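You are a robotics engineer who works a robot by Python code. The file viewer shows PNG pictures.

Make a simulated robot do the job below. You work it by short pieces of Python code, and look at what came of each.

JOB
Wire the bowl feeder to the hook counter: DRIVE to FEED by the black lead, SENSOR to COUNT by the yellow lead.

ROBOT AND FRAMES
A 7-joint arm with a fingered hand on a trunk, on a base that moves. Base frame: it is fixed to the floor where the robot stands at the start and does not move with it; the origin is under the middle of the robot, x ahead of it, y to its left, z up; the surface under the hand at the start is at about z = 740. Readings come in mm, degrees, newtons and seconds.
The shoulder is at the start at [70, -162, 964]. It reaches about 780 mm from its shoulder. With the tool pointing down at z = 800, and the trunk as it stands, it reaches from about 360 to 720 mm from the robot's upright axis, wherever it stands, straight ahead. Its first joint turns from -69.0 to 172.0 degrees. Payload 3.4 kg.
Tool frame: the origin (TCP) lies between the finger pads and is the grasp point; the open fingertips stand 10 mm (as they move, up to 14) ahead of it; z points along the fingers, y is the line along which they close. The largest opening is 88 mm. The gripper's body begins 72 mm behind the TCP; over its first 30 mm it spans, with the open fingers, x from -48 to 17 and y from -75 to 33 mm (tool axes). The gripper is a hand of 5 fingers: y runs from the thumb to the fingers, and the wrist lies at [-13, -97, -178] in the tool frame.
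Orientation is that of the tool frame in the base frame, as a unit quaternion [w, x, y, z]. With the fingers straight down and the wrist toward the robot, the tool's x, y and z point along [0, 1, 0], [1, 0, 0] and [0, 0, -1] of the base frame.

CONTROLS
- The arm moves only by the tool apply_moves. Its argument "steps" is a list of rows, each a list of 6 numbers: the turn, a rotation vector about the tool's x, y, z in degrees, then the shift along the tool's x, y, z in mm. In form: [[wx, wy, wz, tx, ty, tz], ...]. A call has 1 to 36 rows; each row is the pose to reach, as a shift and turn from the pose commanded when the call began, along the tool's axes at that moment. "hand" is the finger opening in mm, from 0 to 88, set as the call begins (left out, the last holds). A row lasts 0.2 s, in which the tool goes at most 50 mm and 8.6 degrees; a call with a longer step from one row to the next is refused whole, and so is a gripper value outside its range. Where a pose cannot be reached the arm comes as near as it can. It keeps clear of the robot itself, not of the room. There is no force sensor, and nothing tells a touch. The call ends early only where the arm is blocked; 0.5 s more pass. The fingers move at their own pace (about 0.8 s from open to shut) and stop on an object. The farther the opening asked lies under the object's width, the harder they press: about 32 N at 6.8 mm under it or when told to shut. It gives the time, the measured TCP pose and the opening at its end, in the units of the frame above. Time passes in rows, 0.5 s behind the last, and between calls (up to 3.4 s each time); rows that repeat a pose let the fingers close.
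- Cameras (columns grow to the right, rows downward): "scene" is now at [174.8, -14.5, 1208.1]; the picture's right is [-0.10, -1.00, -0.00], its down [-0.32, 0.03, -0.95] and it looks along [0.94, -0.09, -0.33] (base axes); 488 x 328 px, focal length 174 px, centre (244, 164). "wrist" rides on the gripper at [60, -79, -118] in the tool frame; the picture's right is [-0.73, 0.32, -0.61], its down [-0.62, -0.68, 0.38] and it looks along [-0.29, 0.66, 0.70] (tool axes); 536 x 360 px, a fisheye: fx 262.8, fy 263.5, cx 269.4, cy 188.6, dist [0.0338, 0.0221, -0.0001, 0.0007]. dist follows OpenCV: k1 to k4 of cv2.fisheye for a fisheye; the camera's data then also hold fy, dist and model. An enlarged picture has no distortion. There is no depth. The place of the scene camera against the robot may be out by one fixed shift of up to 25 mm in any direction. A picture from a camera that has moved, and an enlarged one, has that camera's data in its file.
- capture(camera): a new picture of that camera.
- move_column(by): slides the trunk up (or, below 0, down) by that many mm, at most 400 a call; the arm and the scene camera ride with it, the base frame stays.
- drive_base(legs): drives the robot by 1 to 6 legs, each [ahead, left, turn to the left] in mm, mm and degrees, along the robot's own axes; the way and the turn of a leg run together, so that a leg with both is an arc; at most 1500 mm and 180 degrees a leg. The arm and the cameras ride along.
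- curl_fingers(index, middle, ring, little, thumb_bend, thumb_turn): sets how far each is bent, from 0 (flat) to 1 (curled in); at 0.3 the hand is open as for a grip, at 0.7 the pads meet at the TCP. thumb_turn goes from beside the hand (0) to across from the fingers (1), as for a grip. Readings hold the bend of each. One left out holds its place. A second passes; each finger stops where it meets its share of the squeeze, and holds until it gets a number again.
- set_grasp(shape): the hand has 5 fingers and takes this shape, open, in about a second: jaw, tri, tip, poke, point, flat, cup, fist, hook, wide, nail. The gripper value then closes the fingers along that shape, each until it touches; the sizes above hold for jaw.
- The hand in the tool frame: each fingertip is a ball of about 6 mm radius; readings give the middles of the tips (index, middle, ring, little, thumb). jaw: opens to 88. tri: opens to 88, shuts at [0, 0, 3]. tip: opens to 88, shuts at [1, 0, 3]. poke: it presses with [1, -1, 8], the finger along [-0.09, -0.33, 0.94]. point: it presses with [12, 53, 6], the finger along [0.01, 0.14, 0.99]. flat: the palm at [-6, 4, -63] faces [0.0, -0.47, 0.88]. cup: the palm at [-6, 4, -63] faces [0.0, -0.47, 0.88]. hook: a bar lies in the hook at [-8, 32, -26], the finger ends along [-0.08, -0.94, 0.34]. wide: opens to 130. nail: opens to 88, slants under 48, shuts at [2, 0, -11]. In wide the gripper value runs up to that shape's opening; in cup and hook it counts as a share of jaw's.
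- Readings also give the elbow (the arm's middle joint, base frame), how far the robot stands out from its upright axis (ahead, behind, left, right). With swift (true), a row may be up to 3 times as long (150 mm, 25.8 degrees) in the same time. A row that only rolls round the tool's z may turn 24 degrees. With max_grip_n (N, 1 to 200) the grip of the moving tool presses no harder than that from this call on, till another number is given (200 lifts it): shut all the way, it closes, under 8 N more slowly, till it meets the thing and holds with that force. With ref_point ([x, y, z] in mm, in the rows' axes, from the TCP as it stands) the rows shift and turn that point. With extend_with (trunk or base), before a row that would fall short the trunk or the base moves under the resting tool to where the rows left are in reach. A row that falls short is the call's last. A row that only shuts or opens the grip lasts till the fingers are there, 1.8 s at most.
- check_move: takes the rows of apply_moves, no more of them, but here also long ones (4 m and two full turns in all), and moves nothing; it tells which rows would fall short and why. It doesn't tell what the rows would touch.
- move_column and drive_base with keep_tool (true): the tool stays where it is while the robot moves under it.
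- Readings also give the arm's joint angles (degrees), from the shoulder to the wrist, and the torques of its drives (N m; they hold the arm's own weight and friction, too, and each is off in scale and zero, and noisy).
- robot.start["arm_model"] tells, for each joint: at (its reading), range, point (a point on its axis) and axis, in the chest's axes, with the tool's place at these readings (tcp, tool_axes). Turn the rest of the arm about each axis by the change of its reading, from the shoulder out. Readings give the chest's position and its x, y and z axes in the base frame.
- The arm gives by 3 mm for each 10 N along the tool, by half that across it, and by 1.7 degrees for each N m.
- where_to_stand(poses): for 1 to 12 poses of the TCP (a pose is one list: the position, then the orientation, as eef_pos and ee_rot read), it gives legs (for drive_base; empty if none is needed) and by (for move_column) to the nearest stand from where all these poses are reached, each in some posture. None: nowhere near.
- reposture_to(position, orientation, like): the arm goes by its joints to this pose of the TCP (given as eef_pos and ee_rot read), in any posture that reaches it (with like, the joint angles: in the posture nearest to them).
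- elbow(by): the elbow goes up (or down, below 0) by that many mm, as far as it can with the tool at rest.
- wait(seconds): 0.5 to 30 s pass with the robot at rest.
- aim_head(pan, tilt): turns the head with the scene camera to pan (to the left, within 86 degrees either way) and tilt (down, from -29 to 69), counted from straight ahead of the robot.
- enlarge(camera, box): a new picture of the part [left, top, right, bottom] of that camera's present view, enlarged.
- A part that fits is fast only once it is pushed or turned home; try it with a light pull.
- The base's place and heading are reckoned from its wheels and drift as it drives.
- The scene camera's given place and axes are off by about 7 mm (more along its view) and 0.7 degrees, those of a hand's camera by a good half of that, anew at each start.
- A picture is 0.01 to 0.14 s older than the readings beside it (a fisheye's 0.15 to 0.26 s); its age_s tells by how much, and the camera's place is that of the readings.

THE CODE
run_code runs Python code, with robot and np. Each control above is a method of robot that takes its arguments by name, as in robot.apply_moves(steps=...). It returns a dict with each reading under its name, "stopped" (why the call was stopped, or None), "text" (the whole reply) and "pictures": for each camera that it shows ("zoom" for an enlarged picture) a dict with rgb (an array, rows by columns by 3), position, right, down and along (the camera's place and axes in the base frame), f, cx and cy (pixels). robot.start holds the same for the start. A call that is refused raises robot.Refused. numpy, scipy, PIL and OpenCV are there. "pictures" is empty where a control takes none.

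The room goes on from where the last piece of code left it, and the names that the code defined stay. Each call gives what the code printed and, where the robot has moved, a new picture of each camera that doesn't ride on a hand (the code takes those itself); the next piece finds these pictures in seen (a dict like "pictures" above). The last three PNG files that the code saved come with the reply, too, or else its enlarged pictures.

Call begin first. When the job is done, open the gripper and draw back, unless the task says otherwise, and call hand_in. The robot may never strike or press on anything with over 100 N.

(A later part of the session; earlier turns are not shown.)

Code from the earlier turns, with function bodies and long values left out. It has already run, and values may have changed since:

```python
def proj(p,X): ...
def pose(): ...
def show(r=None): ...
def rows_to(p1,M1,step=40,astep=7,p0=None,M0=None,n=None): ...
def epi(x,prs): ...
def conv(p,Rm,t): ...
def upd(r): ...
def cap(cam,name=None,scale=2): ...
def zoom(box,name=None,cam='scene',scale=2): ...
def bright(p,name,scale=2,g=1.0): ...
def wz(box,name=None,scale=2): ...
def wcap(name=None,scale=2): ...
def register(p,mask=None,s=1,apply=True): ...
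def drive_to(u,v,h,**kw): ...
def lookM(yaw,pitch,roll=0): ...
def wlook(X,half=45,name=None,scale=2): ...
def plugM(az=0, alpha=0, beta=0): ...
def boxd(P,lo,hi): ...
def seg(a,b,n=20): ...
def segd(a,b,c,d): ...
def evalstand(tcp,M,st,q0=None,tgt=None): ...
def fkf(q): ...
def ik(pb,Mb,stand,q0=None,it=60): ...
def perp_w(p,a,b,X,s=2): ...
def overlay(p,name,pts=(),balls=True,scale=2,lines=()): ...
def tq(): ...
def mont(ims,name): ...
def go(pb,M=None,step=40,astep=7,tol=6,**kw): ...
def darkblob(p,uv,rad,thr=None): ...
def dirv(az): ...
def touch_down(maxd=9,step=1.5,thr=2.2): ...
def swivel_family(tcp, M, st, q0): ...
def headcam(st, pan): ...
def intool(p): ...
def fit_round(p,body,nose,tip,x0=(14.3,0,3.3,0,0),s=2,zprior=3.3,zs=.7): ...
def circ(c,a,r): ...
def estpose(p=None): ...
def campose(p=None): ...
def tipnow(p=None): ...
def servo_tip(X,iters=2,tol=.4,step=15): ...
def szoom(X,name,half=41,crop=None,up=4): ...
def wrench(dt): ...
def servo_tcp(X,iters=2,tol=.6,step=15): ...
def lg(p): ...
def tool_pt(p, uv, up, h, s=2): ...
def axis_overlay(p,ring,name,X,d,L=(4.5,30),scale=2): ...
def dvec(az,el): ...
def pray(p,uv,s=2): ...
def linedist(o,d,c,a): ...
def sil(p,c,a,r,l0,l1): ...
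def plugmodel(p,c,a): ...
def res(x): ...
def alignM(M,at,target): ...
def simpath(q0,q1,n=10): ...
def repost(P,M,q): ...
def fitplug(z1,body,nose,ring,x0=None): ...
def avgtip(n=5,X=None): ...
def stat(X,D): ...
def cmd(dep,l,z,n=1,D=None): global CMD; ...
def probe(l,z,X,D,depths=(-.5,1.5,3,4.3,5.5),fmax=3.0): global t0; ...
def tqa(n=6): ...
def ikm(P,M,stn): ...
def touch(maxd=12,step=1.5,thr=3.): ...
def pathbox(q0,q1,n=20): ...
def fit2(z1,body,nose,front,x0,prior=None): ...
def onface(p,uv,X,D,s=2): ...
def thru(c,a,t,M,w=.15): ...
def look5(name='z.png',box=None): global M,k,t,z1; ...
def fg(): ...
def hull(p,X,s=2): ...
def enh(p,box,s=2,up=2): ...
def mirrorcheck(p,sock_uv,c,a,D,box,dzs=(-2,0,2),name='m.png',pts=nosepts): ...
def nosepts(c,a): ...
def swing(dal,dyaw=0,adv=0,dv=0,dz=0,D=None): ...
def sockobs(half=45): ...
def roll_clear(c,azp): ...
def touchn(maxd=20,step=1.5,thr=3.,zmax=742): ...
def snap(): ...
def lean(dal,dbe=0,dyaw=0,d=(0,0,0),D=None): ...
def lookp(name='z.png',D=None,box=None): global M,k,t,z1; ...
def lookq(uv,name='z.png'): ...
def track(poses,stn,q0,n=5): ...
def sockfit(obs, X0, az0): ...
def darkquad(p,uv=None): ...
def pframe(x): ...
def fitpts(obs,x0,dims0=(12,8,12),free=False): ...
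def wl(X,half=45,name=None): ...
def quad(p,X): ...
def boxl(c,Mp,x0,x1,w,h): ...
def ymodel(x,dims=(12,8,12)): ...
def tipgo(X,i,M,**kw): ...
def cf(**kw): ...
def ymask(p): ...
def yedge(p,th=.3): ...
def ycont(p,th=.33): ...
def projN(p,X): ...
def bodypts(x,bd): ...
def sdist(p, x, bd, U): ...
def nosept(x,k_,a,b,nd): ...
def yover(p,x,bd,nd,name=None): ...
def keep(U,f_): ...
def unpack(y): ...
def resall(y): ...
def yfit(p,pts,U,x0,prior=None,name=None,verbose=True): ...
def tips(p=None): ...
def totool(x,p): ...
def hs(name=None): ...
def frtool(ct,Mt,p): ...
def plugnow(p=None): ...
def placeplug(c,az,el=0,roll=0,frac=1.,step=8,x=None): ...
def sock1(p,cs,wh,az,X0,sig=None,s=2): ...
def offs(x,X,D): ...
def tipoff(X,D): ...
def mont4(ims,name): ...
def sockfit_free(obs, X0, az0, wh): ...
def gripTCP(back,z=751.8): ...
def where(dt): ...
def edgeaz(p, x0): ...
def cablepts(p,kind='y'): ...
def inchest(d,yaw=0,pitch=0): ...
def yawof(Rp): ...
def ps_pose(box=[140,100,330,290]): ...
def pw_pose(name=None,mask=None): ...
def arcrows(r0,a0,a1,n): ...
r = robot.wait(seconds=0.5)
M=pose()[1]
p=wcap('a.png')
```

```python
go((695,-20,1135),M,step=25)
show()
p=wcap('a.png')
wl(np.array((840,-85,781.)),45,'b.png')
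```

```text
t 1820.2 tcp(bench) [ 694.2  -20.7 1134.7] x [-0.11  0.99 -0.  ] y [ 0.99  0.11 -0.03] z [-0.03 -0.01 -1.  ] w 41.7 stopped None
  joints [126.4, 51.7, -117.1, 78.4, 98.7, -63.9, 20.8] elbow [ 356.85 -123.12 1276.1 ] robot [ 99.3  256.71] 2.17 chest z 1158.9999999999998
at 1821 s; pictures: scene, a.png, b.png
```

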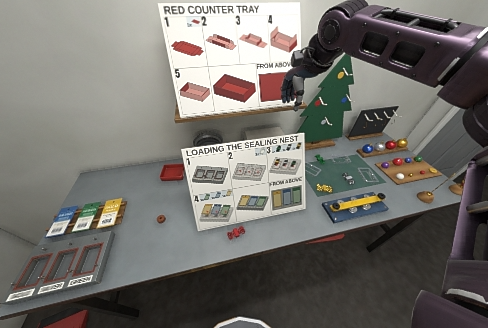

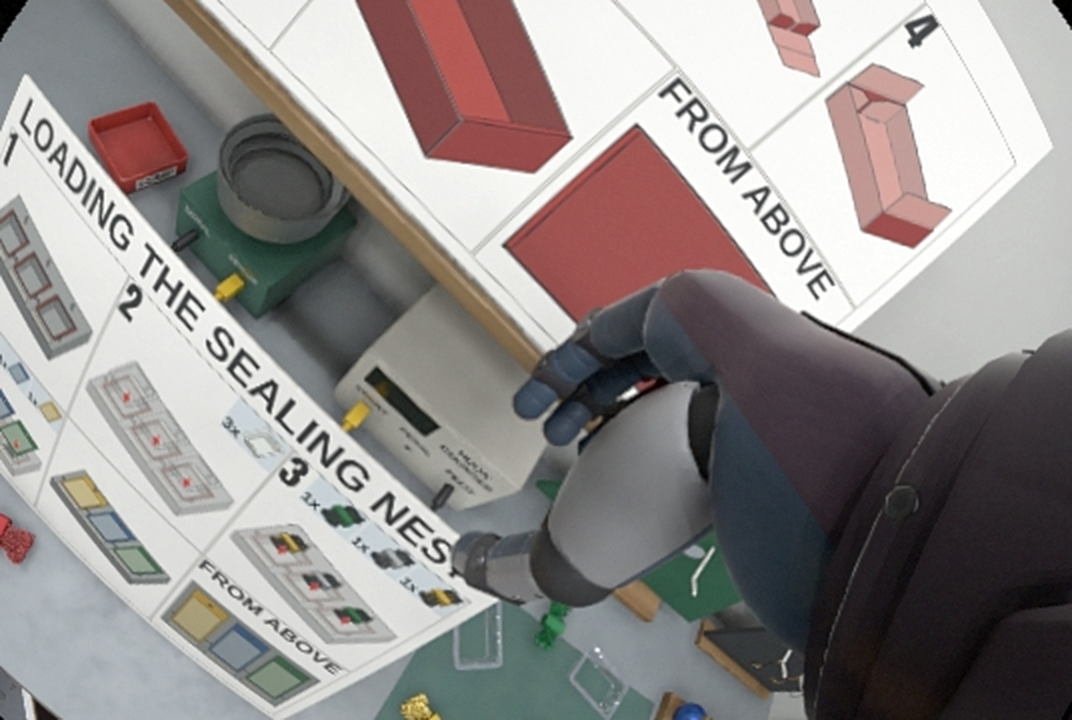

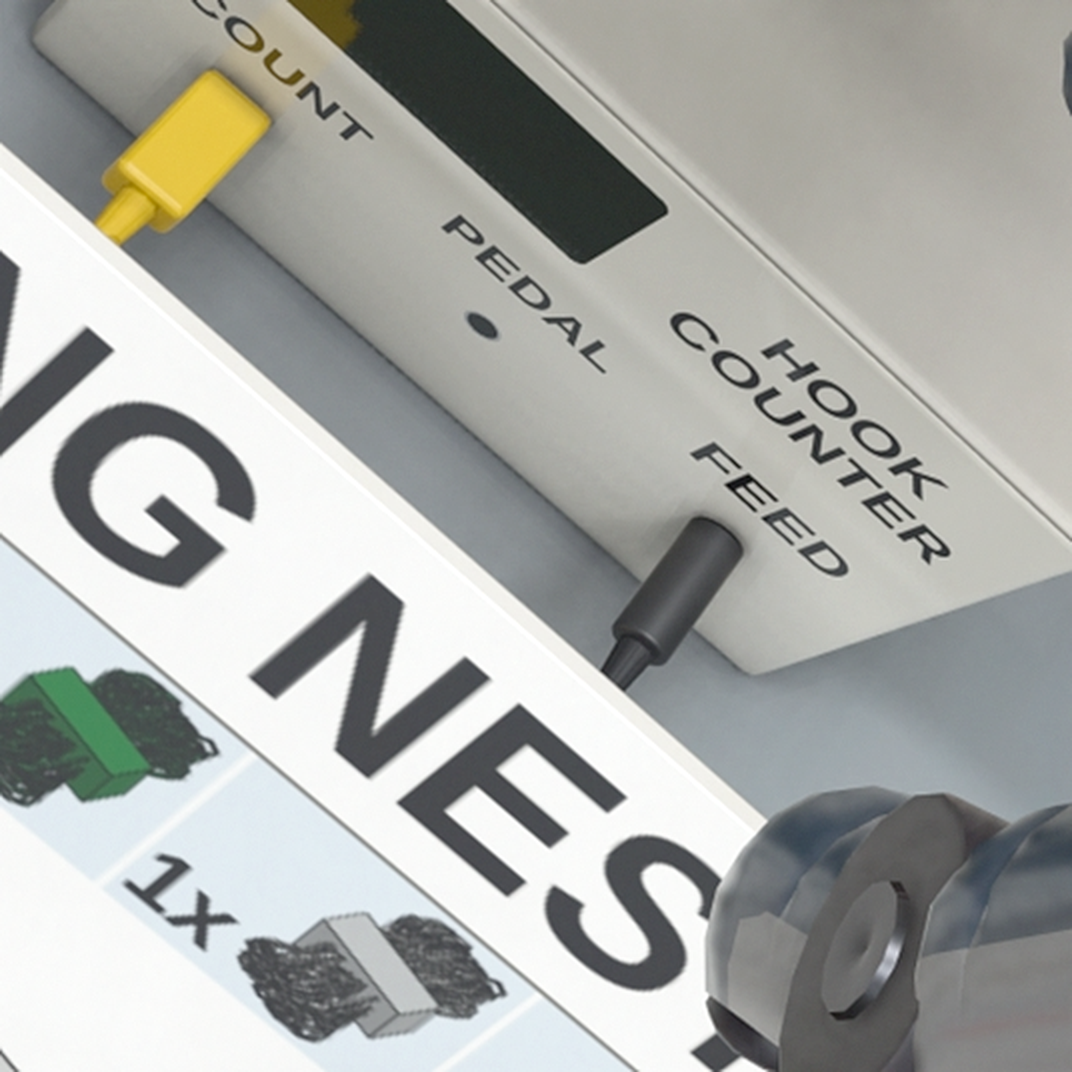

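```python
go((600,0,1135),M,step=25)
go((500,20,1120),M,step=25,hand=88)
upd(robot.wait(seconds=2)); show()
```

```text
t 1826.1 tcp(bench) [ 500.    20.6 1119.7] x [-0.1   0.99 -0.  ] y [ 0.99  0.1  -0.04] z [-0.04 -0.01 -1.  ] w 82.9 stopped None
  joints [143.5, 76.4, -115.2, 131.0, 90.0, -80.4, 50.4] elbow [ 253.87 -194.43 1229.6 ] robot [ 99.3  256.71] 2.17 chest z 1158.4999999999998
at 1826 s; pictures: scene
```

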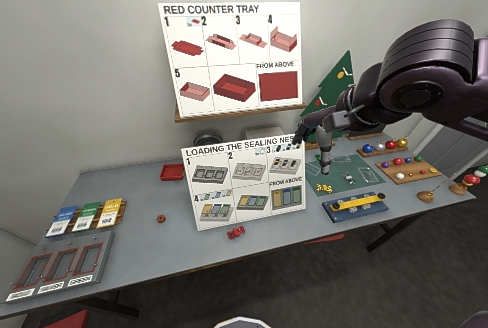

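Request:
hand_in()

```text
Handed in.
```

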